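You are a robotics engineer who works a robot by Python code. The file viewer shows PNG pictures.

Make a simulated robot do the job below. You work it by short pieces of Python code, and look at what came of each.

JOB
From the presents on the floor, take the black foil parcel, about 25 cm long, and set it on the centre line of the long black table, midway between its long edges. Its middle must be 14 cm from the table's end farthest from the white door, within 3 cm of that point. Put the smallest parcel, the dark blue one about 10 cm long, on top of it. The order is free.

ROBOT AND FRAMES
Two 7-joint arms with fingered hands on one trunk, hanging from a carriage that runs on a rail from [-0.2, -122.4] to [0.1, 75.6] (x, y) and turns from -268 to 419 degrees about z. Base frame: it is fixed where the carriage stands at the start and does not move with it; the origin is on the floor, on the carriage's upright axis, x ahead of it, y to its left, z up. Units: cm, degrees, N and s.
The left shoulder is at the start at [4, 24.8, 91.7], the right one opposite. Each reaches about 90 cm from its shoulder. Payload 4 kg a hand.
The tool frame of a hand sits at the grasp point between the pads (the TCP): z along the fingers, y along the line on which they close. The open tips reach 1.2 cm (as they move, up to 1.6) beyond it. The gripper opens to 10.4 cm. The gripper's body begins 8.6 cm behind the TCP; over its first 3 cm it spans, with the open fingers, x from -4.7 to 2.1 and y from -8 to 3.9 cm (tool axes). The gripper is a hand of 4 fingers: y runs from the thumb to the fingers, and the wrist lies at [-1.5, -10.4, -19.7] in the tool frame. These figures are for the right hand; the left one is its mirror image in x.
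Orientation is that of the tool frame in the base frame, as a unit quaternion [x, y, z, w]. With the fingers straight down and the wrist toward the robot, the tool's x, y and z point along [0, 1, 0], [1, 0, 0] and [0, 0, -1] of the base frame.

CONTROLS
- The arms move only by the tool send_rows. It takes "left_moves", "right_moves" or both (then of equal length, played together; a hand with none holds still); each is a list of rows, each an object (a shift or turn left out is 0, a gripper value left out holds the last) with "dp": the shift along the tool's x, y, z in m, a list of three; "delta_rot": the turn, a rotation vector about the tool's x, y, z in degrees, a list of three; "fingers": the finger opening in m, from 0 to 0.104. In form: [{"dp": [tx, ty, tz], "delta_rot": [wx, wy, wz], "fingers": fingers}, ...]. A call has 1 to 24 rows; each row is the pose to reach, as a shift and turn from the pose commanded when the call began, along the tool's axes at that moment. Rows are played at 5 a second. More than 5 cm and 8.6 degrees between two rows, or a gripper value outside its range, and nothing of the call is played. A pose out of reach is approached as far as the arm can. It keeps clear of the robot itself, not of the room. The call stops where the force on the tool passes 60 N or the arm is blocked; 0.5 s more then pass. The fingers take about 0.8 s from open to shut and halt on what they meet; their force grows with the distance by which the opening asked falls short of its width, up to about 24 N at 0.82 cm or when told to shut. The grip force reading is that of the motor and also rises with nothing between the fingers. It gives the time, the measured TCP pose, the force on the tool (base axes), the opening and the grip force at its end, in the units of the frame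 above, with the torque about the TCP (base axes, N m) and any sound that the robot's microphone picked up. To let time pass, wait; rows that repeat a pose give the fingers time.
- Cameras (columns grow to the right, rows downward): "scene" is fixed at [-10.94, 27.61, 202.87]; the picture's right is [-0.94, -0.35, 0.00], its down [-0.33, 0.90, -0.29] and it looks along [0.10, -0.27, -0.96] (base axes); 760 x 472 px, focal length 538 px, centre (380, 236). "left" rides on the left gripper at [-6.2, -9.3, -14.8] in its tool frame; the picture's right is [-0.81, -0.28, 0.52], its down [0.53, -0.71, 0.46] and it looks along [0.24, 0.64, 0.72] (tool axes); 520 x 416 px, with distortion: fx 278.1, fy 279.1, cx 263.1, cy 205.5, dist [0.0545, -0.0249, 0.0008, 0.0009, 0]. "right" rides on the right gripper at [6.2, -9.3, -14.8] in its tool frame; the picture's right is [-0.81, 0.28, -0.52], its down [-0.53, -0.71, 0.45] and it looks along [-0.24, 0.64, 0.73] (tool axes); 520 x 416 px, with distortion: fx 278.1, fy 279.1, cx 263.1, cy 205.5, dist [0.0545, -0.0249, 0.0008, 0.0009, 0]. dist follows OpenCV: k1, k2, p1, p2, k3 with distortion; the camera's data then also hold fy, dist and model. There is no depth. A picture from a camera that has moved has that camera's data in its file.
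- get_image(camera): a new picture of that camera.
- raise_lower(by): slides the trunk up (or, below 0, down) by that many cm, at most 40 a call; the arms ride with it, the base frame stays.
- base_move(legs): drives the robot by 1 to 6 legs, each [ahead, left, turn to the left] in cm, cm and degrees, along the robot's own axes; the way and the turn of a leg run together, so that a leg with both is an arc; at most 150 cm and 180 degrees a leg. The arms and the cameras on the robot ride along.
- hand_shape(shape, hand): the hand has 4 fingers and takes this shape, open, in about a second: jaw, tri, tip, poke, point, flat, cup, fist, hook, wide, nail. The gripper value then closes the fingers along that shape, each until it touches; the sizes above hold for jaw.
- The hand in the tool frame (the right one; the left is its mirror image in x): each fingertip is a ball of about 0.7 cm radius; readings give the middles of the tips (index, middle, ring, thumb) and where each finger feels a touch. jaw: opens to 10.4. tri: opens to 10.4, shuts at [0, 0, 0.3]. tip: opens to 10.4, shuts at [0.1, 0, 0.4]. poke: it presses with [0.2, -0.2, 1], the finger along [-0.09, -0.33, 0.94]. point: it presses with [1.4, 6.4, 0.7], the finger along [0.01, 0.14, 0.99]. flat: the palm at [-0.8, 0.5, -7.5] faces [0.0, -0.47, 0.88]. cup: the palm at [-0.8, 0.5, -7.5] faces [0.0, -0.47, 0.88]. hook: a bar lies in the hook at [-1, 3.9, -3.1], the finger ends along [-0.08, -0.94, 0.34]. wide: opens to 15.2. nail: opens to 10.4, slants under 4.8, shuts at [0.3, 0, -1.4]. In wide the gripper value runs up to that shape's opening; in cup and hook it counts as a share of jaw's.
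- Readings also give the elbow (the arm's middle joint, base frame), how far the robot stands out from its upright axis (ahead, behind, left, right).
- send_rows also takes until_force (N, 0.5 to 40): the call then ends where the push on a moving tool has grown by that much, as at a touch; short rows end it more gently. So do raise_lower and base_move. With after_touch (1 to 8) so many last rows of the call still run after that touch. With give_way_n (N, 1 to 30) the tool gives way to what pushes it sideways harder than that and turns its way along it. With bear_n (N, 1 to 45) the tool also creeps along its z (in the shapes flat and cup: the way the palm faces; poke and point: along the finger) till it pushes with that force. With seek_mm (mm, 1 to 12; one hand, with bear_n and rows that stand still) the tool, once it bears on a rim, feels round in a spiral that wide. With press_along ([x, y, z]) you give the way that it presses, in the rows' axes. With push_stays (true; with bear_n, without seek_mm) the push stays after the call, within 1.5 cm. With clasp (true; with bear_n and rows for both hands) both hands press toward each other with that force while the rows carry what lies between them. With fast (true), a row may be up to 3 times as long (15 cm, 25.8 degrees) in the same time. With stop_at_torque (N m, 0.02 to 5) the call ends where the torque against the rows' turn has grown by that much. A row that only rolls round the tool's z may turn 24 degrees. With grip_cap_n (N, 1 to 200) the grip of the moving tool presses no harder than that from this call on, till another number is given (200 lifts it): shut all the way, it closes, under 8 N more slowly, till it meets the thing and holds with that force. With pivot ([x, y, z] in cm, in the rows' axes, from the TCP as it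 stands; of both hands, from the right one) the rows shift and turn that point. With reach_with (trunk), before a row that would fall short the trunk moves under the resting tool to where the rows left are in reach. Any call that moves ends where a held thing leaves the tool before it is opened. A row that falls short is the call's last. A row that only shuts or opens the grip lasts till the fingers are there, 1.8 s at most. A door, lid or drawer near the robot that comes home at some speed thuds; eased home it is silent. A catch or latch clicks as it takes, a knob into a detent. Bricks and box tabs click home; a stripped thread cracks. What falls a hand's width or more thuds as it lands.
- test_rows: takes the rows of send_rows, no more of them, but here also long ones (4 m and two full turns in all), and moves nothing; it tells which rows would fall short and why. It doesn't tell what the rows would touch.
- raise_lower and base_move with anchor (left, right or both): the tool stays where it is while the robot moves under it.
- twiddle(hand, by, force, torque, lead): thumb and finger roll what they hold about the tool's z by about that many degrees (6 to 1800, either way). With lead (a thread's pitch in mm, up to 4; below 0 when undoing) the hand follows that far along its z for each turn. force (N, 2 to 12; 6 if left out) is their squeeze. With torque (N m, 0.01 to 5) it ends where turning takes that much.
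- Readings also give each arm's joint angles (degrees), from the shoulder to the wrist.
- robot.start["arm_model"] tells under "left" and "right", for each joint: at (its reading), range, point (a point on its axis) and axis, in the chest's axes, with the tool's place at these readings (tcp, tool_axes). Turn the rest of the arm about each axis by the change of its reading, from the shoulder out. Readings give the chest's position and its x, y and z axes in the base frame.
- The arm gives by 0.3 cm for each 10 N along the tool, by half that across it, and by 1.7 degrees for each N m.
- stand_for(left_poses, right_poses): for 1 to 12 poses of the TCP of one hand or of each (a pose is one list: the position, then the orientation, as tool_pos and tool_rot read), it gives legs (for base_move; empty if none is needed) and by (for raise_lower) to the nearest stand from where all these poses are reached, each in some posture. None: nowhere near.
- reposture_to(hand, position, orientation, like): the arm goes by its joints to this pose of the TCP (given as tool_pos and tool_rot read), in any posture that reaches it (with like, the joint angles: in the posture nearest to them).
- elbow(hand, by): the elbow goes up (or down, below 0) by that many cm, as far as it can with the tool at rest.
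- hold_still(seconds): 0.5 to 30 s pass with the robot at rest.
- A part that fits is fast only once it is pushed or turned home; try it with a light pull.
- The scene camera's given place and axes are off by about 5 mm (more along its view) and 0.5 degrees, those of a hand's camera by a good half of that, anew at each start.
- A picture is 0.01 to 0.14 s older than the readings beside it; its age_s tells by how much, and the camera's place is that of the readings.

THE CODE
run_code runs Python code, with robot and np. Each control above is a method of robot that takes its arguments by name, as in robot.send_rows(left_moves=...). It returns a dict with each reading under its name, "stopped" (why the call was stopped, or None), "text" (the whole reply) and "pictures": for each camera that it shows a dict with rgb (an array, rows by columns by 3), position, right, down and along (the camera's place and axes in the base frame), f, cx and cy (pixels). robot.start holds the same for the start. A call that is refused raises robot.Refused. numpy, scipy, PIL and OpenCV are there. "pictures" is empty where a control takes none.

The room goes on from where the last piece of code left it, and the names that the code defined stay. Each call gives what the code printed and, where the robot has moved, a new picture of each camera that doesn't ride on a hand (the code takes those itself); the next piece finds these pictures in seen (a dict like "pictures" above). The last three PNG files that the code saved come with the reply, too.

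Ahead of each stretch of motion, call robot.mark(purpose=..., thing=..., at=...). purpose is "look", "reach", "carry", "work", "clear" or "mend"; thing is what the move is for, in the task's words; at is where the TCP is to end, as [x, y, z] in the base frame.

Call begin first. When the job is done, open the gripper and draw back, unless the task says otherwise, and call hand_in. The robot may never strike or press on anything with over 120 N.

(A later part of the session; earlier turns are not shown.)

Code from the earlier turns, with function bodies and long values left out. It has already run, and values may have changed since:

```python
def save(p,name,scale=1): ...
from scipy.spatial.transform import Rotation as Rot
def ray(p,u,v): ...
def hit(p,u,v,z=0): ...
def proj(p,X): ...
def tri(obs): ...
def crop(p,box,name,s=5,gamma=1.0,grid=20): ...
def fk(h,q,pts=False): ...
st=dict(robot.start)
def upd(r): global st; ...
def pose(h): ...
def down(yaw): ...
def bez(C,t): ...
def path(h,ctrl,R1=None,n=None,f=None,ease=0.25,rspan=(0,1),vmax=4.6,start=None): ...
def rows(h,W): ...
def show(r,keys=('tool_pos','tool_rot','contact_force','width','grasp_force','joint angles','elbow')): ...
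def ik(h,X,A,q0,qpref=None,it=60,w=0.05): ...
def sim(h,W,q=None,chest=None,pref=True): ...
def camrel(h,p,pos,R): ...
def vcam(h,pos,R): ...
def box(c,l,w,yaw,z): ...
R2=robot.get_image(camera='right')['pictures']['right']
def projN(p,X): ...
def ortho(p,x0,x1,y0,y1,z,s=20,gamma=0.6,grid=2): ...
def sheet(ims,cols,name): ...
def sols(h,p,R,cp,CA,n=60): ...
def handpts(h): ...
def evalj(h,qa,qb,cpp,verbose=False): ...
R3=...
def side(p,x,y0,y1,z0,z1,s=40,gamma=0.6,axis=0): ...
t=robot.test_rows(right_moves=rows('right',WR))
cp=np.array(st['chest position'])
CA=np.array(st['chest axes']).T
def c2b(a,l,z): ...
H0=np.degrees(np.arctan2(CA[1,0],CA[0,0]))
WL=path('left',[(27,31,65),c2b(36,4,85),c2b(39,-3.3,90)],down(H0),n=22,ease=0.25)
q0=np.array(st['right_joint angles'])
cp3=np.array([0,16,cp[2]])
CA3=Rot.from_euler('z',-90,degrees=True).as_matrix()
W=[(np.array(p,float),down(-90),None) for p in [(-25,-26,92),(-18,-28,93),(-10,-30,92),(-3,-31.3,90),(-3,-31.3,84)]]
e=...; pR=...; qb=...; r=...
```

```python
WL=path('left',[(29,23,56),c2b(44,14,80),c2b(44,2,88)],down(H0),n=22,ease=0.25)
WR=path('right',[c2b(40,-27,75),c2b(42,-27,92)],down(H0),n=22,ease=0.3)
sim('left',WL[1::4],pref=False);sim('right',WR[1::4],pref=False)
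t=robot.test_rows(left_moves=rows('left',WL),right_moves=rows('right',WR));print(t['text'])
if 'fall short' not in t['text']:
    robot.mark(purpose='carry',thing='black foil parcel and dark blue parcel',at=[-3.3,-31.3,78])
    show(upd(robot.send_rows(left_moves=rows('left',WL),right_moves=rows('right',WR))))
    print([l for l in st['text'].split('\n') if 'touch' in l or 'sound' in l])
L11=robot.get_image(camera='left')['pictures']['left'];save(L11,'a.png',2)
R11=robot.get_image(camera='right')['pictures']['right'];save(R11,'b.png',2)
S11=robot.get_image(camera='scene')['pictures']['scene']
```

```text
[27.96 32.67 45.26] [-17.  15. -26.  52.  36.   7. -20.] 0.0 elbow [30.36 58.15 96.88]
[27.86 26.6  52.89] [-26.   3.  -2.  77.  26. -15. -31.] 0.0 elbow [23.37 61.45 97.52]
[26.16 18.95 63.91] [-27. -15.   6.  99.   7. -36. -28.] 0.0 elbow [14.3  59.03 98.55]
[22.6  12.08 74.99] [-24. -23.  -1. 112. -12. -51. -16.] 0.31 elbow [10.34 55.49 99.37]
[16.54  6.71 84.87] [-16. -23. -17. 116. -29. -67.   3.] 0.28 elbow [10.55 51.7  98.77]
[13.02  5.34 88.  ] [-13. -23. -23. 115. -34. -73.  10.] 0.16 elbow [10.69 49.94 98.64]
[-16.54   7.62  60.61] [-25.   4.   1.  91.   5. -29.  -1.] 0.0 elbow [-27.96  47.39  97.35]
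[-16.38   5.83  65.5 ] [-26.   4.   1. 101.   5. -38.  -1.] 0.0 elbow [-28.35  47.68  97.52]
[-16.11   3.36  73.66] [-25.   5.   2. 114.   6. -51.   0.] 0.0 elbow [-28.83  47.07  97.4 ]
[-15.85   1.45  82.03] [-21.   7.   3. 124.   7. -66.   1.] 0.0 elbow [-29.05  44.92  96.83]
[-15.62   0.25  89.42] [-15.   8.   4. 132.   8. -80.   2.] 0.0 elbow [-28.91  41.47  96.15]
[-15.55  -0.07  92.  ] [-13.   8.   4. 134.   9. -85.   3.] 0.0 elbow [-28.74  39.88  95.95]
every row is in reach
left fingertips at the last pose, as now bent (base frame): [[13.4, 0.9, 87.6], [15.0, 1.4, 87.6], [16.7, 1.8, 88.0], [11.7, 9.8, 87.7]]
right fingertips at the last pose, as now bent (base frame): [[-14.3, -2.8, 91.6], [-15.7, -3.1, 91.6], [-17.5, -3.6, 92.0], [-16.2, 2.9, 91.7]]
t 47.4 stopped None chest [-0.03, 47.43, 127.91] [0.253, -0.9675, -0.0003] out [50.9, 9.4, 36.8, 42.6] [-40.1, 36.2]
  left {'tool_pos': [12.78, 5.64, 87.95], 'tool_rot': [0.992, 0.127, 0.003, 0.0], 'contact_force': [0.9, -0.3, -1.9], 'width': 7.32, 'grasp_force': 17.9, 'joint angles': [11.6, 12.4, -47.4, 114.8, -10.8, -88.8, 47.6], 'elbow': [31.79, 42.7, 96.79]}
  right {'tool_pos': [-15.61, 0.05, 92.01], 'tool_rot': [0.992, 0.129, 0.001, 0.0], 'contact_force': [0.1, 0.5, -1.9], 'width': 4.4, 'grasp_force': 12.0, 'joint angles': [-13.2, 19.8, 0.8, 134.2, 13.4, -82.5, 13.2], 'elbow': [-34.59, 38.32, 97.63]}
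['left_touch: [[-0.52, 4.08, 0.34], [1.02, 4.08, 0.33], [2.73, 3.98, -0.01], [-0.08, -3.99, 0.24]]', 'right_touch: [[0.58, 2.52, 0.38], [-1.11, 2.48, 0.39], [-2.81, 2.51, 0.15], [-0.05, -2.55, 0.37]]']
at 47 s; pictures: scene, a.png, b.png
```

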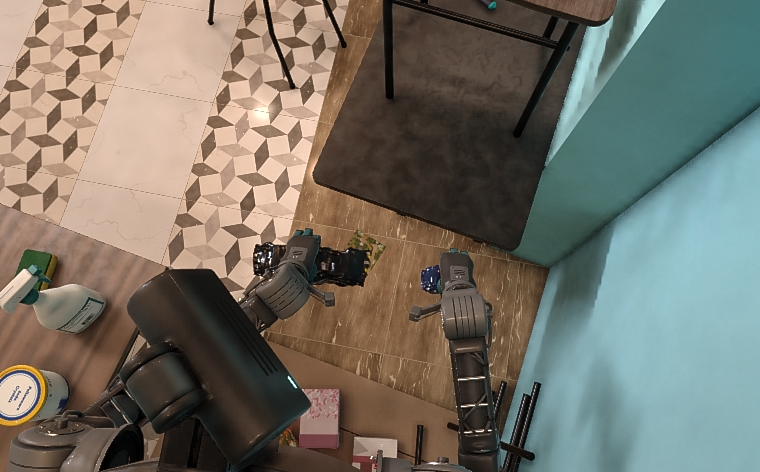

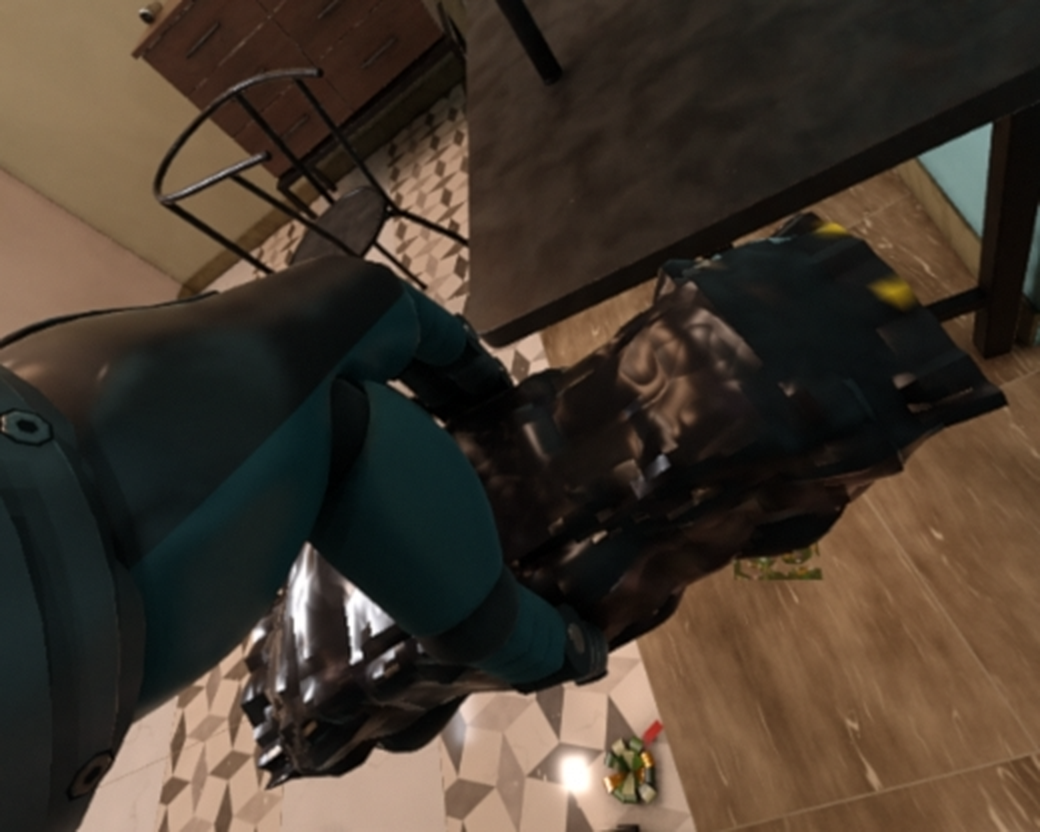

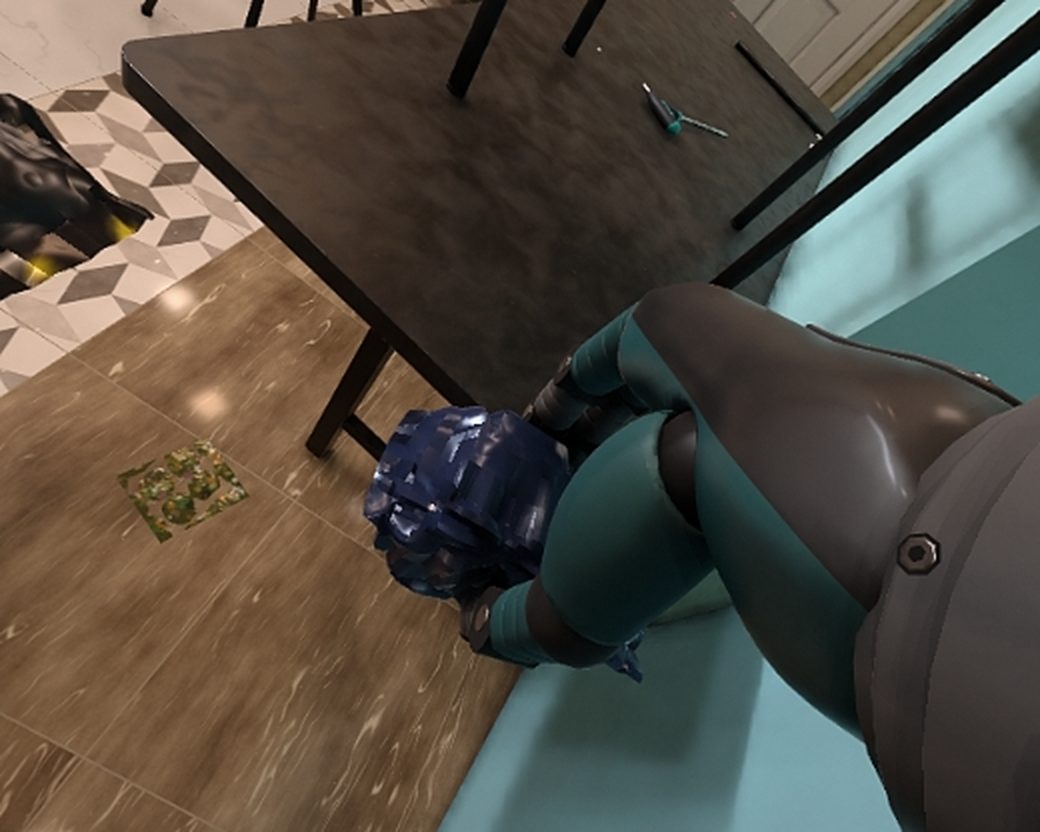

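```python
sheet([ortho(p,-38,32,-56,-10,74,s=10,gamma=0.5,grid=5) for p in (S11,L11,R11,R3)],2,'a.png')
print('leg +x',tri([(S11,389.3,96.5),(L11,276.5,39),(R11,228,46),(R3,362.5,110.5)]))
print('leg -x',tri([(S11,516.5,134),(R3,471,160.5)]))
from scipy.optimize import least_squares
obs=[(S11,'e',[(330,185),(420,218),(495,243.5)]),(S11,'p',[(316,164),(333,123),(355,73)]),(S11,'m',[(522,236),(541,174),(557,120)]),
(R2,'e',[(212,279),(243,308),(280,344),(350,411)]),(R2,'p',[(210,257),(260,200),(330,120)]),(R2,'m',[(448,172),(439,392)])]
crop(R11,(40,0,280,220),'b.png',5,0.5);crop(L11,(220,0,520,190),'c.png',4,0.5)
```

```text
leg +x (array([ 13.55, -46.61,  74.81]), [array([ 0.9, -0. ]), array([1.7, 1.2]), array([-0.7, -2.2]), array([-0. , -0.7])])
leg -x (array([-15.13, -48.27,  79.91]), [array([-18.5, -19.4]), array([14.6, 31.8])])
at 47 s; pictures: a.png, b.png, c.png
```

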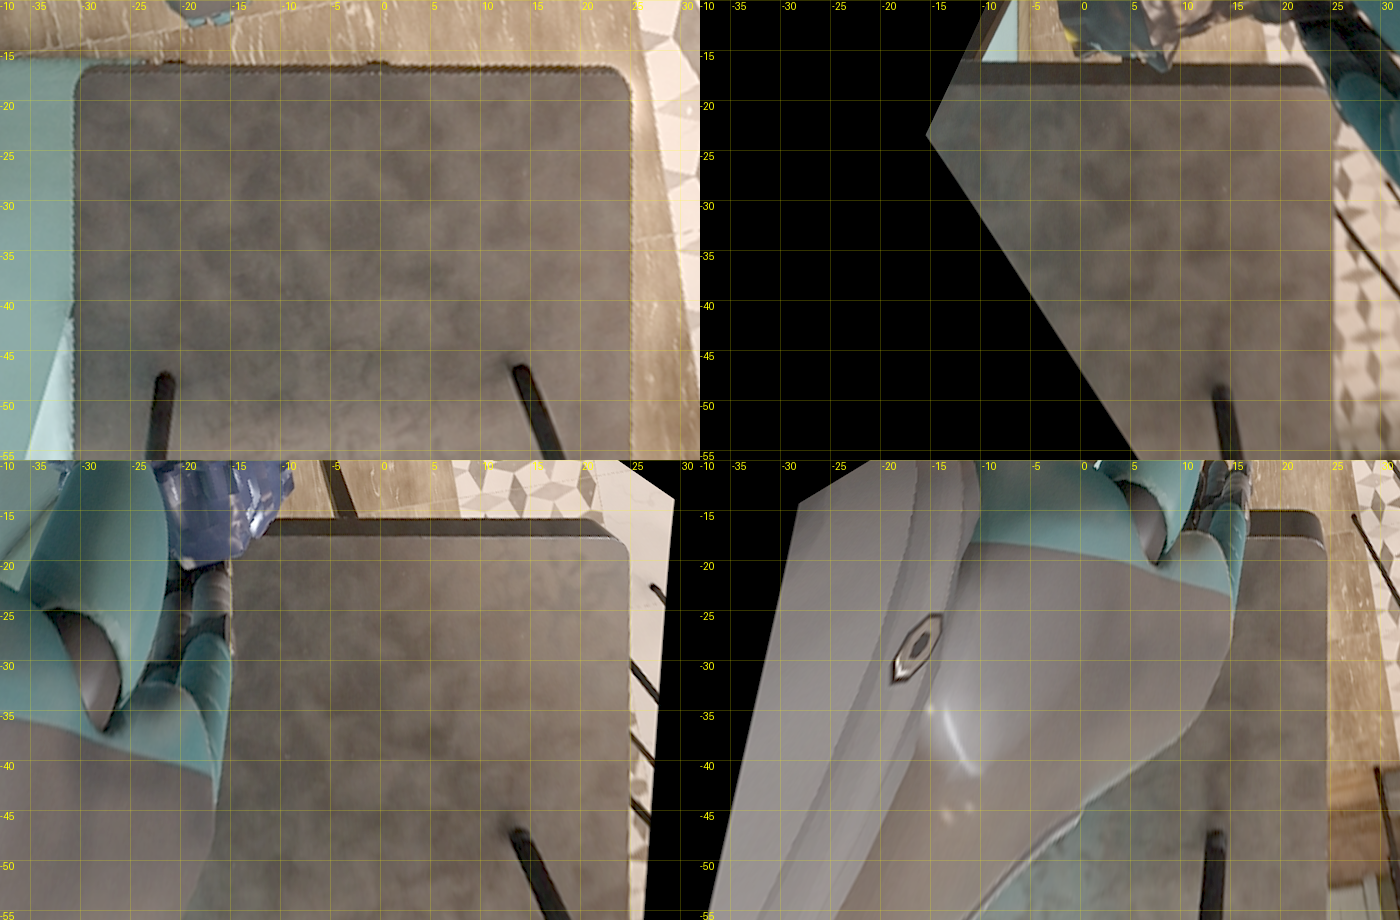

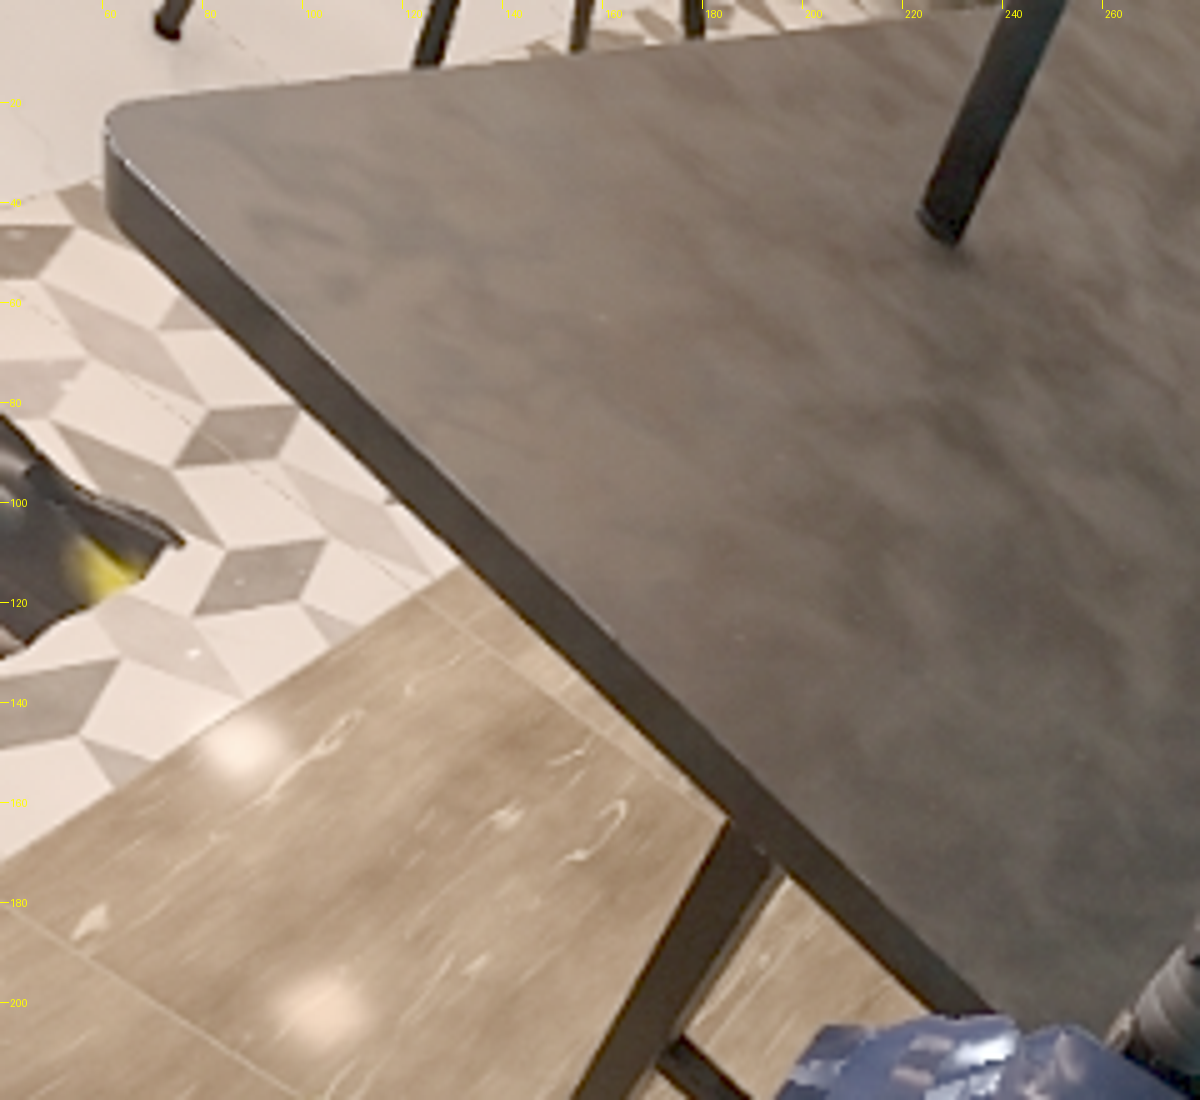

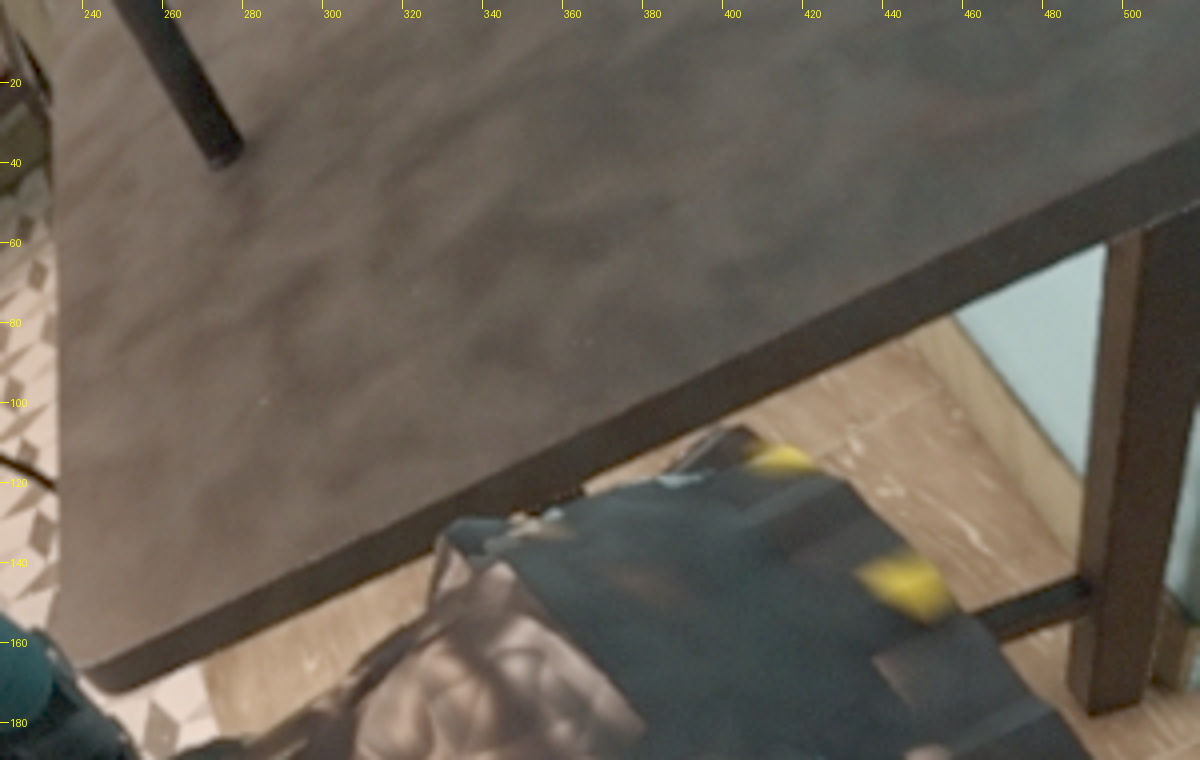

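```python
robot.mark(purpose='carry',thing='black foil parcel',at=[-3.2,-31.2,78.6])
r=upd(robot.base_move(legs=[[31.2,-4.0,-14.65]]));show(r)
print([l for l in st['text'].split('\n') if 'touch' in l or 'sound' in l])
L12=robot.get_image(camera='left')['pictures']['left'];save(L12,'a.png',2)
R12=robot.get_image(camera='right')['pictures']['right'];save(R12,'b.png',2)
S12=robot.get_image(camera='scene')['pictures']['scene']
sheet([ortho(p,-38,32,-56,-10,74.6,s=10,gamma=0.5,grid=5) for p in (S11,L12,R12,S12)],2,'c.png')
```

```text
t 49.8 stopped None chest [0.08, 16.45, 127.92] [-0.0031, -1.0, 0.0002] out [50.9, 9.4, 36.8, 42.5] [-40.1, 36.2]
  left {'tool_pos': [1.66, -27.11, 87.88], 'tool_rot': [1.0, -0.003, 0.002, -0.001], 'contact_force': [-0.4, 0.9, -1.1], 'width': 7.28, 'grasp_force': 18.4, 'joint angles': [11.6, 12.4, -47.3, 114.8, -10.7, -88.8, 47.6], 'elbow': [29.38, 4.1, 96.76]}
  right {'tool_pos': [-27.21, -25.4, 91.96], 'tool_rot': [1.0, -0.001, 0.001, 0.0], 'contact_force': [0.3, -0.1, -0.4], 'width': 4.43, 'grasp_force': 12.8, 'joint angles': [-13.1, 19.8, 0.7, 134.1, 13.4, -82.5, 13.2], 'elbow': [-35.86, 16.56, 97.47]}
['left_touch: [[-0.59, 4.2, 0.38], [1.09, 4.05, 0.39], [2.7, 3.95, 0.02], [0.02, -4.07, 0.13]]', 'right_touch: [[0.55, 2.53, 0.42], [-1.02, 2.57, 0.41], [-2.72, 2.56, 0.1], [0.0, -2.52, 0.36]]']
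at 50 s; pictures: scene, a.png, b.png, c.png
```

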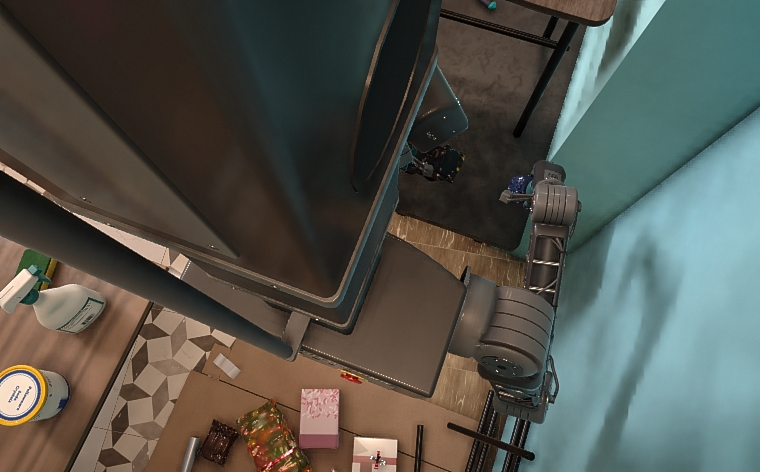

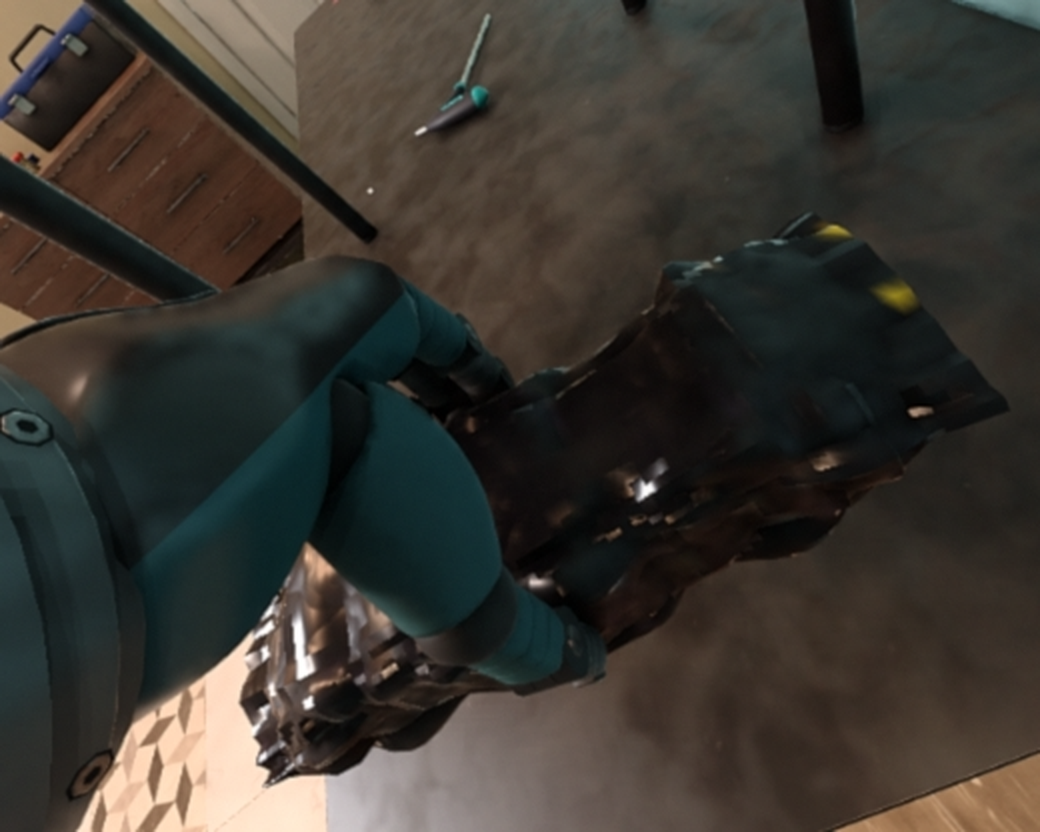

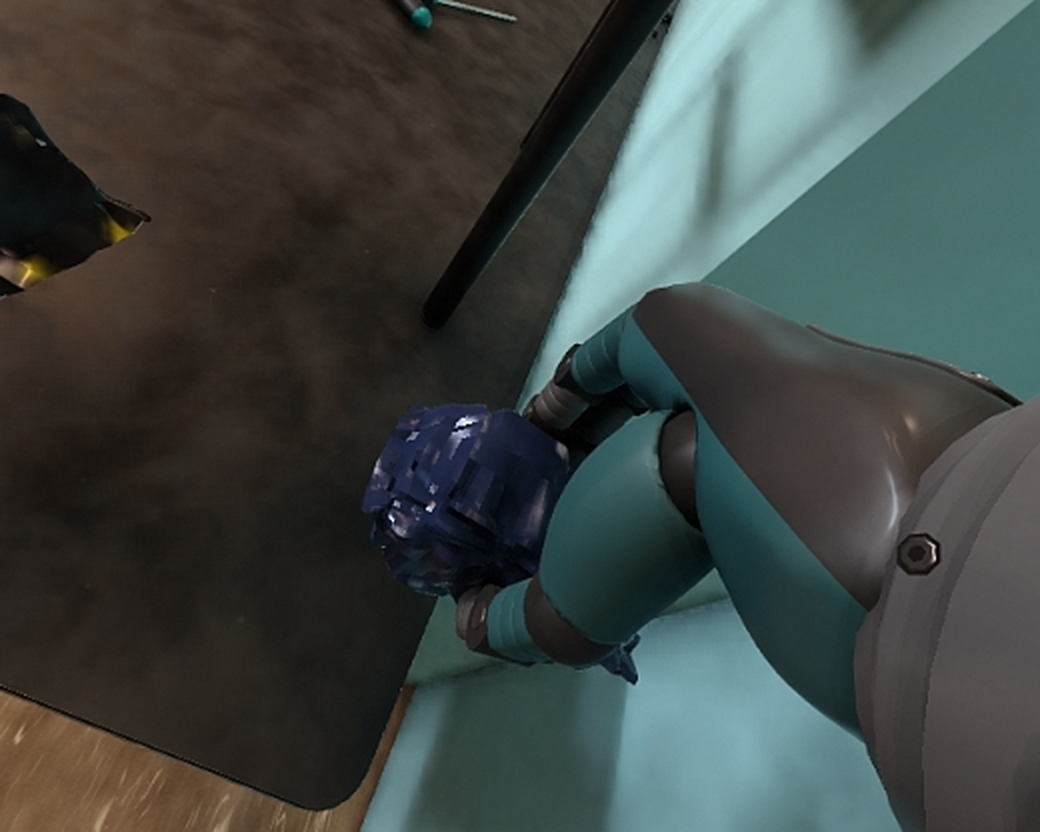

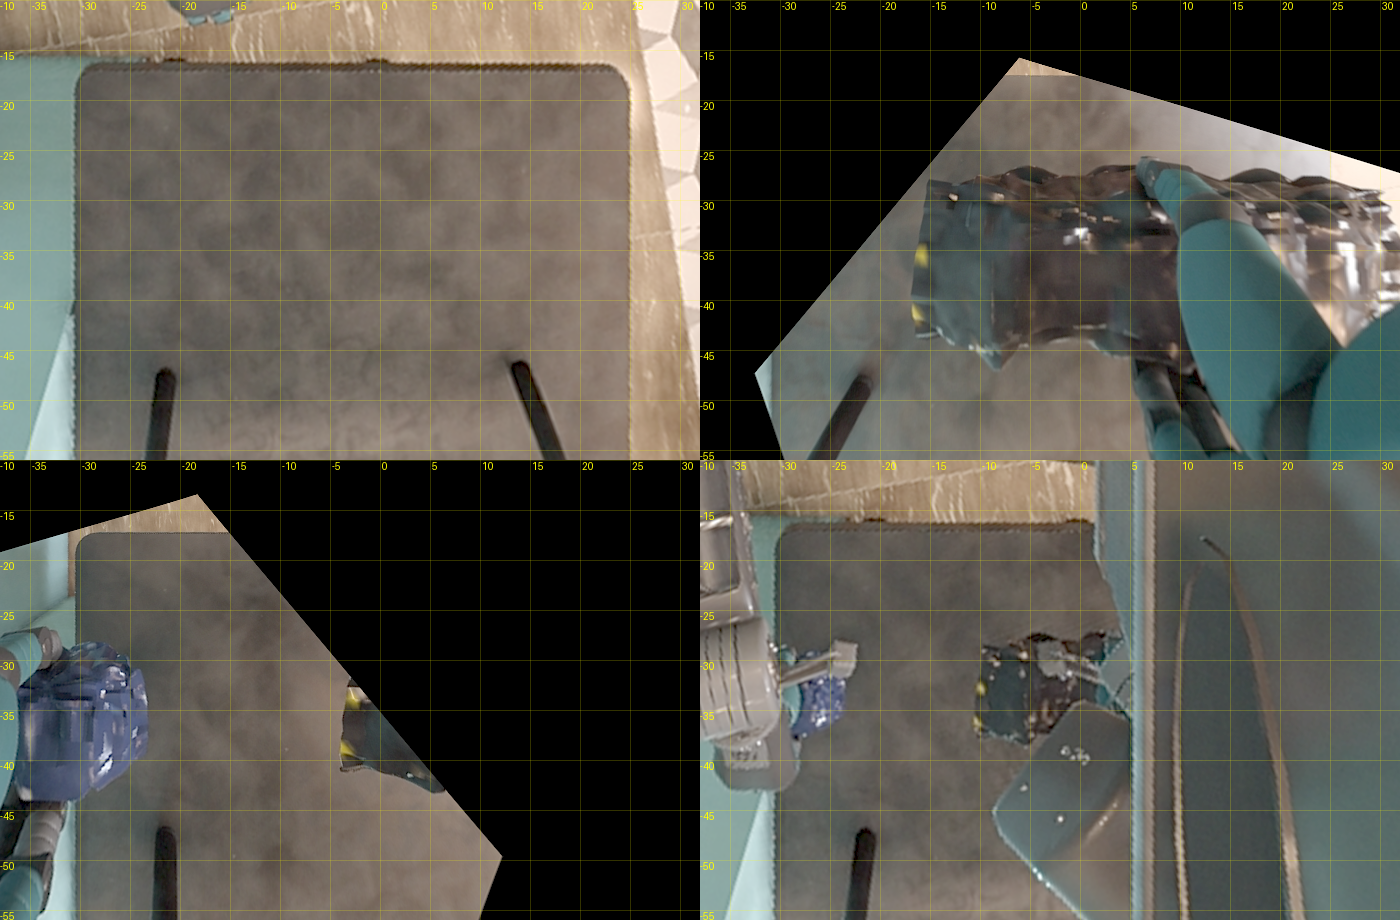

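```python
WL=path('left',[(-3.25,-31.3,87),(-3.25,-31.3,80.3)],down(-90),n=10,ease=0.35)
t=robot.test_rows(left_moves=rows('left',WL));print(t['text'])
show(upd(robot.send_rows(left_moves=rows('left',WL))))
p,_=pose('left')
if np.linalg.norm(p[:2]-[-3.25,-31.3])<0.8 and st['stopped'] is None:
    W=[(np.array([-3.25,-31.3,z]),down(-90),None) for z in np.arange(p[2]-0.3,77.2,-0.3)]
    show(upd(robot.send_rows(left_moves=rows('left',W),until_force=2.5)))
    print([l for l in st['text'].split('\n') if 'touch' in l or 'sound' in l or 'moment' in l])
L13=robot.get_image(camera='left')['pictures']['left'];save(L13,'a.png',2)
R13=robot.get_image(camera='right')['pictures']['right'];save(R13,'b.png',2)
```

```text
every row is in reach
left fingertips at the last pose, as now bent (base frame): [[-3.8, -35.9, 80.0], [-2.1, -35.9, 80.0], [-0.5, -35.9, 80.4], [-3.2, -26.9, 80.0]]
t 52.1 stopped None chest [0.08, 16.43, 127.92] [-0.0032, -1.0, -0.0001] out [55.1, 9.4, 32.9, 42.5] [-40.1, 36.2]
  left {'tool_pos': [-3.28, -31.36, 80.28], 'tool_rot': [1.0, 0.001, -0.001, 0.001], 'contact_force': [0.7, 0.4, -2.2], 'width': 7.28, 'grasp_force': 17.9, 'joint angles': [17.4, 6.2, -52.1, 93.4, -12.1, -76.7, 54.6], 'elbow': [25.89, 0.71, 97.33]}
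  right {'tool_pos': [-27.22, -25.41, 91.95], 'tool_rot': [1.0, -0.001, 0.001, 0.0], 'contact_force': [0.0, -0.1, -0.5], 'width': 4.4, 'grasp_force': 11.6, 'joint angles': [-13.1, 19.8, 0.7, 134.1, 13.4, -82.5, 13.2], 'elbow': [-35.86, 16.56, 97.47]}
t 54.2 stopped stopped in row 8 (left hand): the force on the tool changed by as much as was asked; the commanded pose now lies on the row's line, as far along as the tool got chest [0.07, 16.43, 127.91] [-0.0033, -1.0, -0.0001] out [55.0, 9.4, 33.0, 42.5] [-40.1, 36.2]
  left {'tool_pos': [-3.29, -31.42, 78.69], 'tool_rot': [1.0, 0.001, -0.001, 0.001], 'contact_force': [0.1, -0.1, -2.0], 'width': 7.24, 'grasp_force': 18.4, 'joint angles': [16.9, 6.0, -52.4, 91.0, -12.9, -74.3, 55.5], 'elbow': [25.8, 1.33, 97.27]}
  right {'tool_pos': [-27.22, -25.4, 91.94], 'tool_rot': [1.0, -0.001, 0.001, 0.0], 'contact_force': [0.2, 0.1, -0.5], 'width': 4.4, 'grasp_force': 12.0, 'joint angles': [-13.1, 19.8, 0.7, 134.1, 13.4, -82.5, 13.2], 'elbow': [-35.86, 16.56, 97.47]}
['left_moment: [0.01, -0.02, 0.02]', 'left_touch: [[-0.6, 4.06, 0.37], [1.14, 3.99, 0.44], [2.72, 4.05, 0.02], [0.04, -4.05, 0.04]]', 'right_moment: [-0.04, 0.0, 0.0]', 'right_touch: [[0.6, 2.54, 0.38], [-1.16, 2.51, 0.38], [-2.67, 2.49, 0.08], [0.0, -2.52, 0.27]]']
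at 54 s; pictures: scene, a.png, b.png
```

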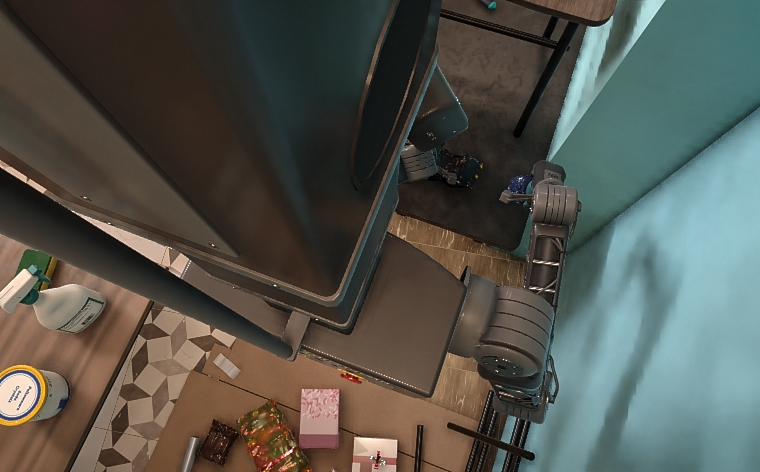

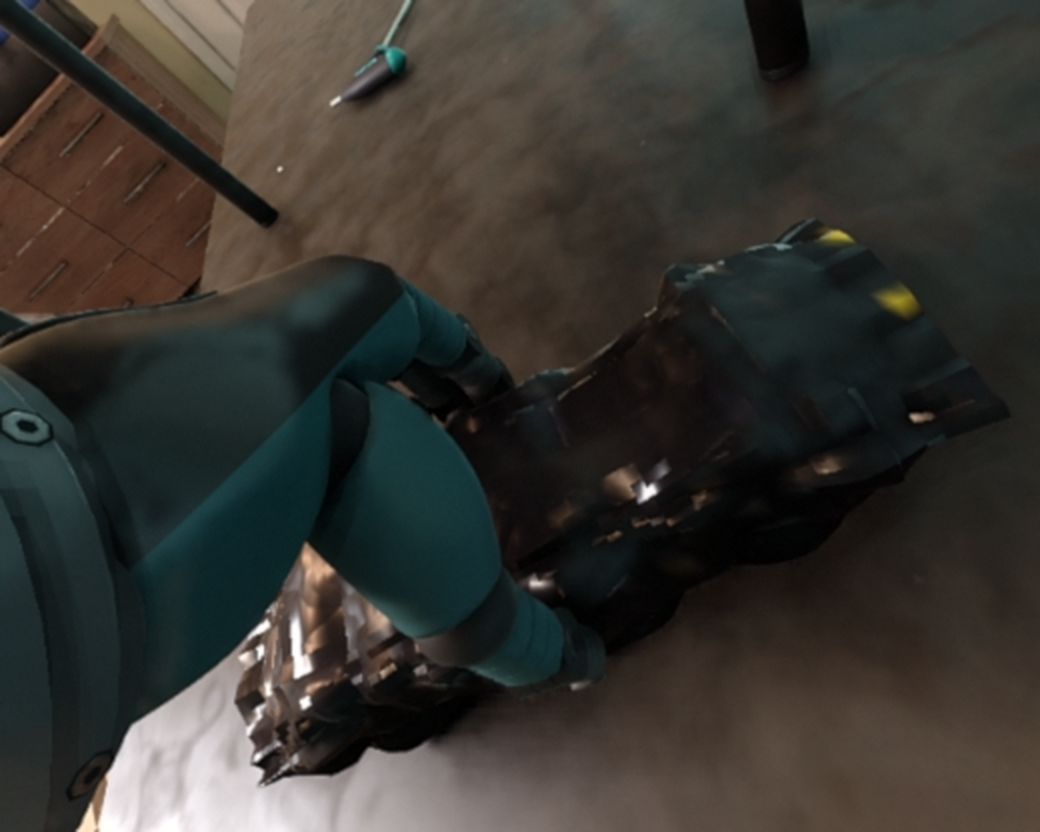

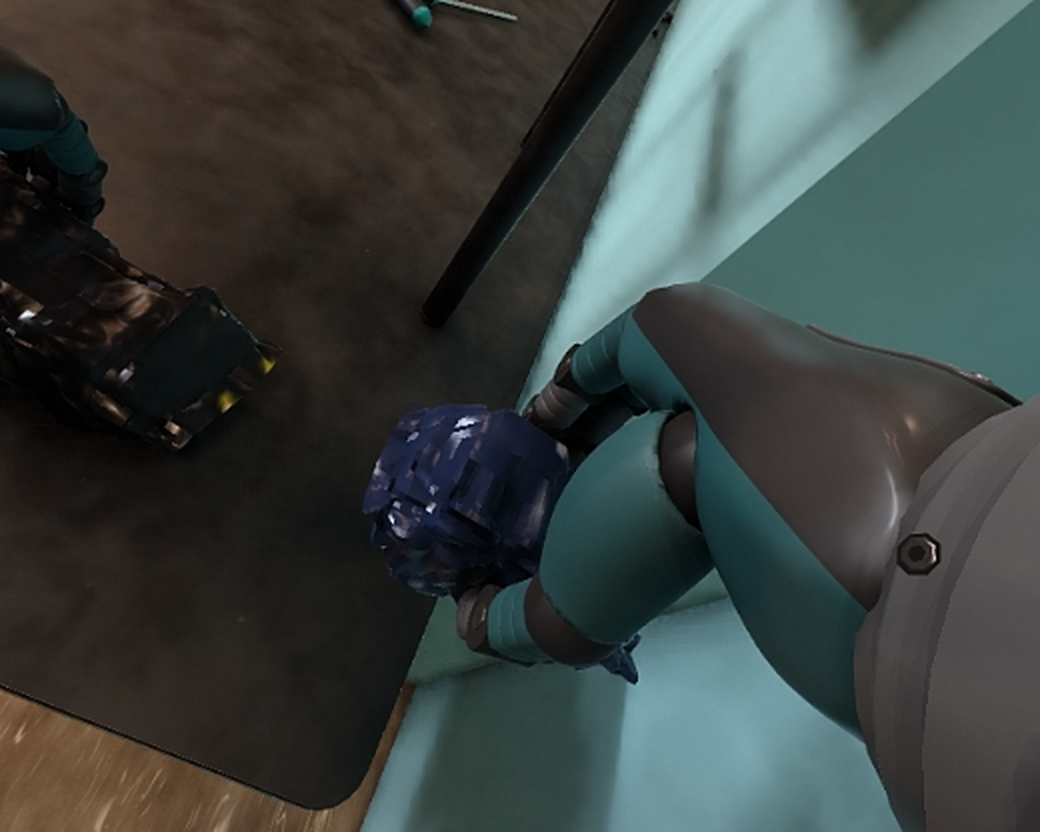

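```python
robot.mark(purpose='clear',thing='black foil parcel',at=[22,-25,94])
r=upd(robot.send_rows(left_moves=[dict(dp=[0,0,0.002]),dict(dp=[0,0,0.002],fingers=0.078),dict(dp=[0,0,0.002],fingers=0.088),dict(dp=[0,0,0.002],fingers=0.098),dict(dp=[0,0,0.002],fingers=0.104)]));show(r)
print([l for l in st['text'].split('\n') if 'touch' in l or 'sound' in l])
L14=robot.get_image(camera='left')['pictures']['left']
p,_=pose('left')
WL=path('left',[(p[0],p[1],90),(p[0],p[1],95),(22,-25,94)],down(-115),n=20,ease=0.3,rspan=(0.35,1))
pr,Rr=pose('right')
WR=[(pr,Rr,None)]*6+path('right',[(-10,-30,93),(-2.6,-31.3,89.5)],down(-90),n=14,ease=0.35)
for a,b in zip(WL[::2],WR[::2]):print(a[0],b[0])
t=robot.test_rows(left_moves=rows('left',WL),right_moves=rows('right',WR));print(t['text'])
if 'fall short' not in t['text'] and st['left_width']>10:
    show(upd(robot.send_rows(left_moves=rows('left',WL),right_moves=rows('right',WR))))
    print([l for l in st['text'].split('\n') if 'touch' in l or 'sound' in l])
L15=robot.get_image(camera='left')['pictures']['left'];save(L15,'a.png',2)
R15=robot.get_image(camera='right')['pictures']['right'];save(R15,'b.png',2)
S15=robot.get_image(camera='scene')['pictures']['scene']
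sheet([ortho(p,-20,15,-41,-22,z,s=20,gamma=0.5) for p in (L14,L15,R15) for z in (78.8,81.3)],2,'c.png')
```

```text
t 56.5 stopped None chest [0.07, 16.43, 127.92] [-0.0032, -1.0, 0.0] out [55.4, 9.4, 33.0, 42.5] [-40.1, 36.2]
  left {'tool_pos': [-3.2, -31.43, 78.49], 'tool_rot': [1.0, -0.004, 0.003, -0.001], 'contact_force': [0.1, 0.5, -0.7], 'width': 10.28, 'grasp_force': 0.1, 'joint angles': [17.0, 6.0, -52.6, 90.6, -12.9, -74.0, 55.1], 'elbow': [25.8, 1.33, 97.27]}
  right {'tool_pos': [-27.22, -25.41, 91.95], 'tool_rot': [1.0, -0.001, 0.001, 0.0], 'contact_force': [0.6, 0.1, -0.2], 'width': 4.39, 'grasp_force': 12.5, 'joint angles': [-13.1, 19.8, 0.7, 134.1, 13.4, -82.5, 13.2], 'elbow': [-35.86, 16.56, 97.47]}
['right_touch: [[0.62, 2.53, 0.43], [-1.02, 2.5, 0.42], [-2.7, 2.52, 0.08], [0.03, -2.45, 0.29]]']
[ -3.2  -31.43  78.71] [-27.22 -25.41  91.95]
[ -3.19 -31.43  80.45] [-27.22 -25.41  91.95]
[ -3.06 -31.4   83.94] [-27.22 -25.41  91.95]
[ -1.85 -31.08  88.77] [-26.94 -25.48  91.97]
[  1.92 -30.12  92.14] [-24.72 -26.07  92.08]
[  6.8  -28.88  93.52] [-20.27 -27.23  92.19]
[ 11.85 -27.59  94.02] [-14.8  -28.61  92.05]
[ 16.71 -26.35  94.12] [ -9.35 -29.9   91.46]
[ 20.1  -25.49  94.07] [ -4.97 -30.85  90.43]
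[ 21.79 -25.05  94.01] [ -2.86 -31.25  89.62]
every row is in reach
left fingertips at the last pose, as now bent (base frame): [[19.0, -29.8, 93.6], [20.5, -30.6, 93.5], [22.0, -31.4, 93.9], [24.5, -19.3, 93.8]]
right fingertips at the last pose, as now bent (base frame): [[-2.0, -34.2, 89.2], [-3.6, -34.3, 89.2], [-5.3, -34.3, 89.5], [-2.6, -28.3, 89.3]]
t 60.8 stopped None chest [0.1, 16.43, 127.92] [-0.0032, -1.0, -0.0001] out [54.2, 9.4, 59.0, 36.9] [-40.1, 36.2]
  left {'tool_pos': [21.92, -24.71, 93.78], 'tool_rot': [0.977, -0.214, 0.0, 0.002], 'contact_force': [0.6, 0.1, -0.6], 'width': 10.25, 'grasp_force': 0.1, 'joint angles': [-3.2, 54.5, -16.7, 134.9, 38.0, -67.1, 21.9], 'elbow': [50.65, 10.46, 108.04]}
  right {'tool_pos': [-2.44, -31.31, 89.74], 'tool_rot': [1.0, -0.001, 0.001, 0.0], 'contact_force': [0.2, 0.6, -0.8], 'width': 4.41, 'grasp_force': 12.4, 'joint angles': [18.4, 12.9, -45.9, 110.9, -4.6, -88.8, 47.1], 'elbow': [-29.87, 0.46, 97.93]}
['right_touch: [[0.63, 2.43, 0.4], [-1.16, 2.53, 0.4], [-2.76, 2.38, 0.01], [0.01, -2.57, 0.35]]']
at 61 s; pictures: scene, a.png, b.png, c.png
```

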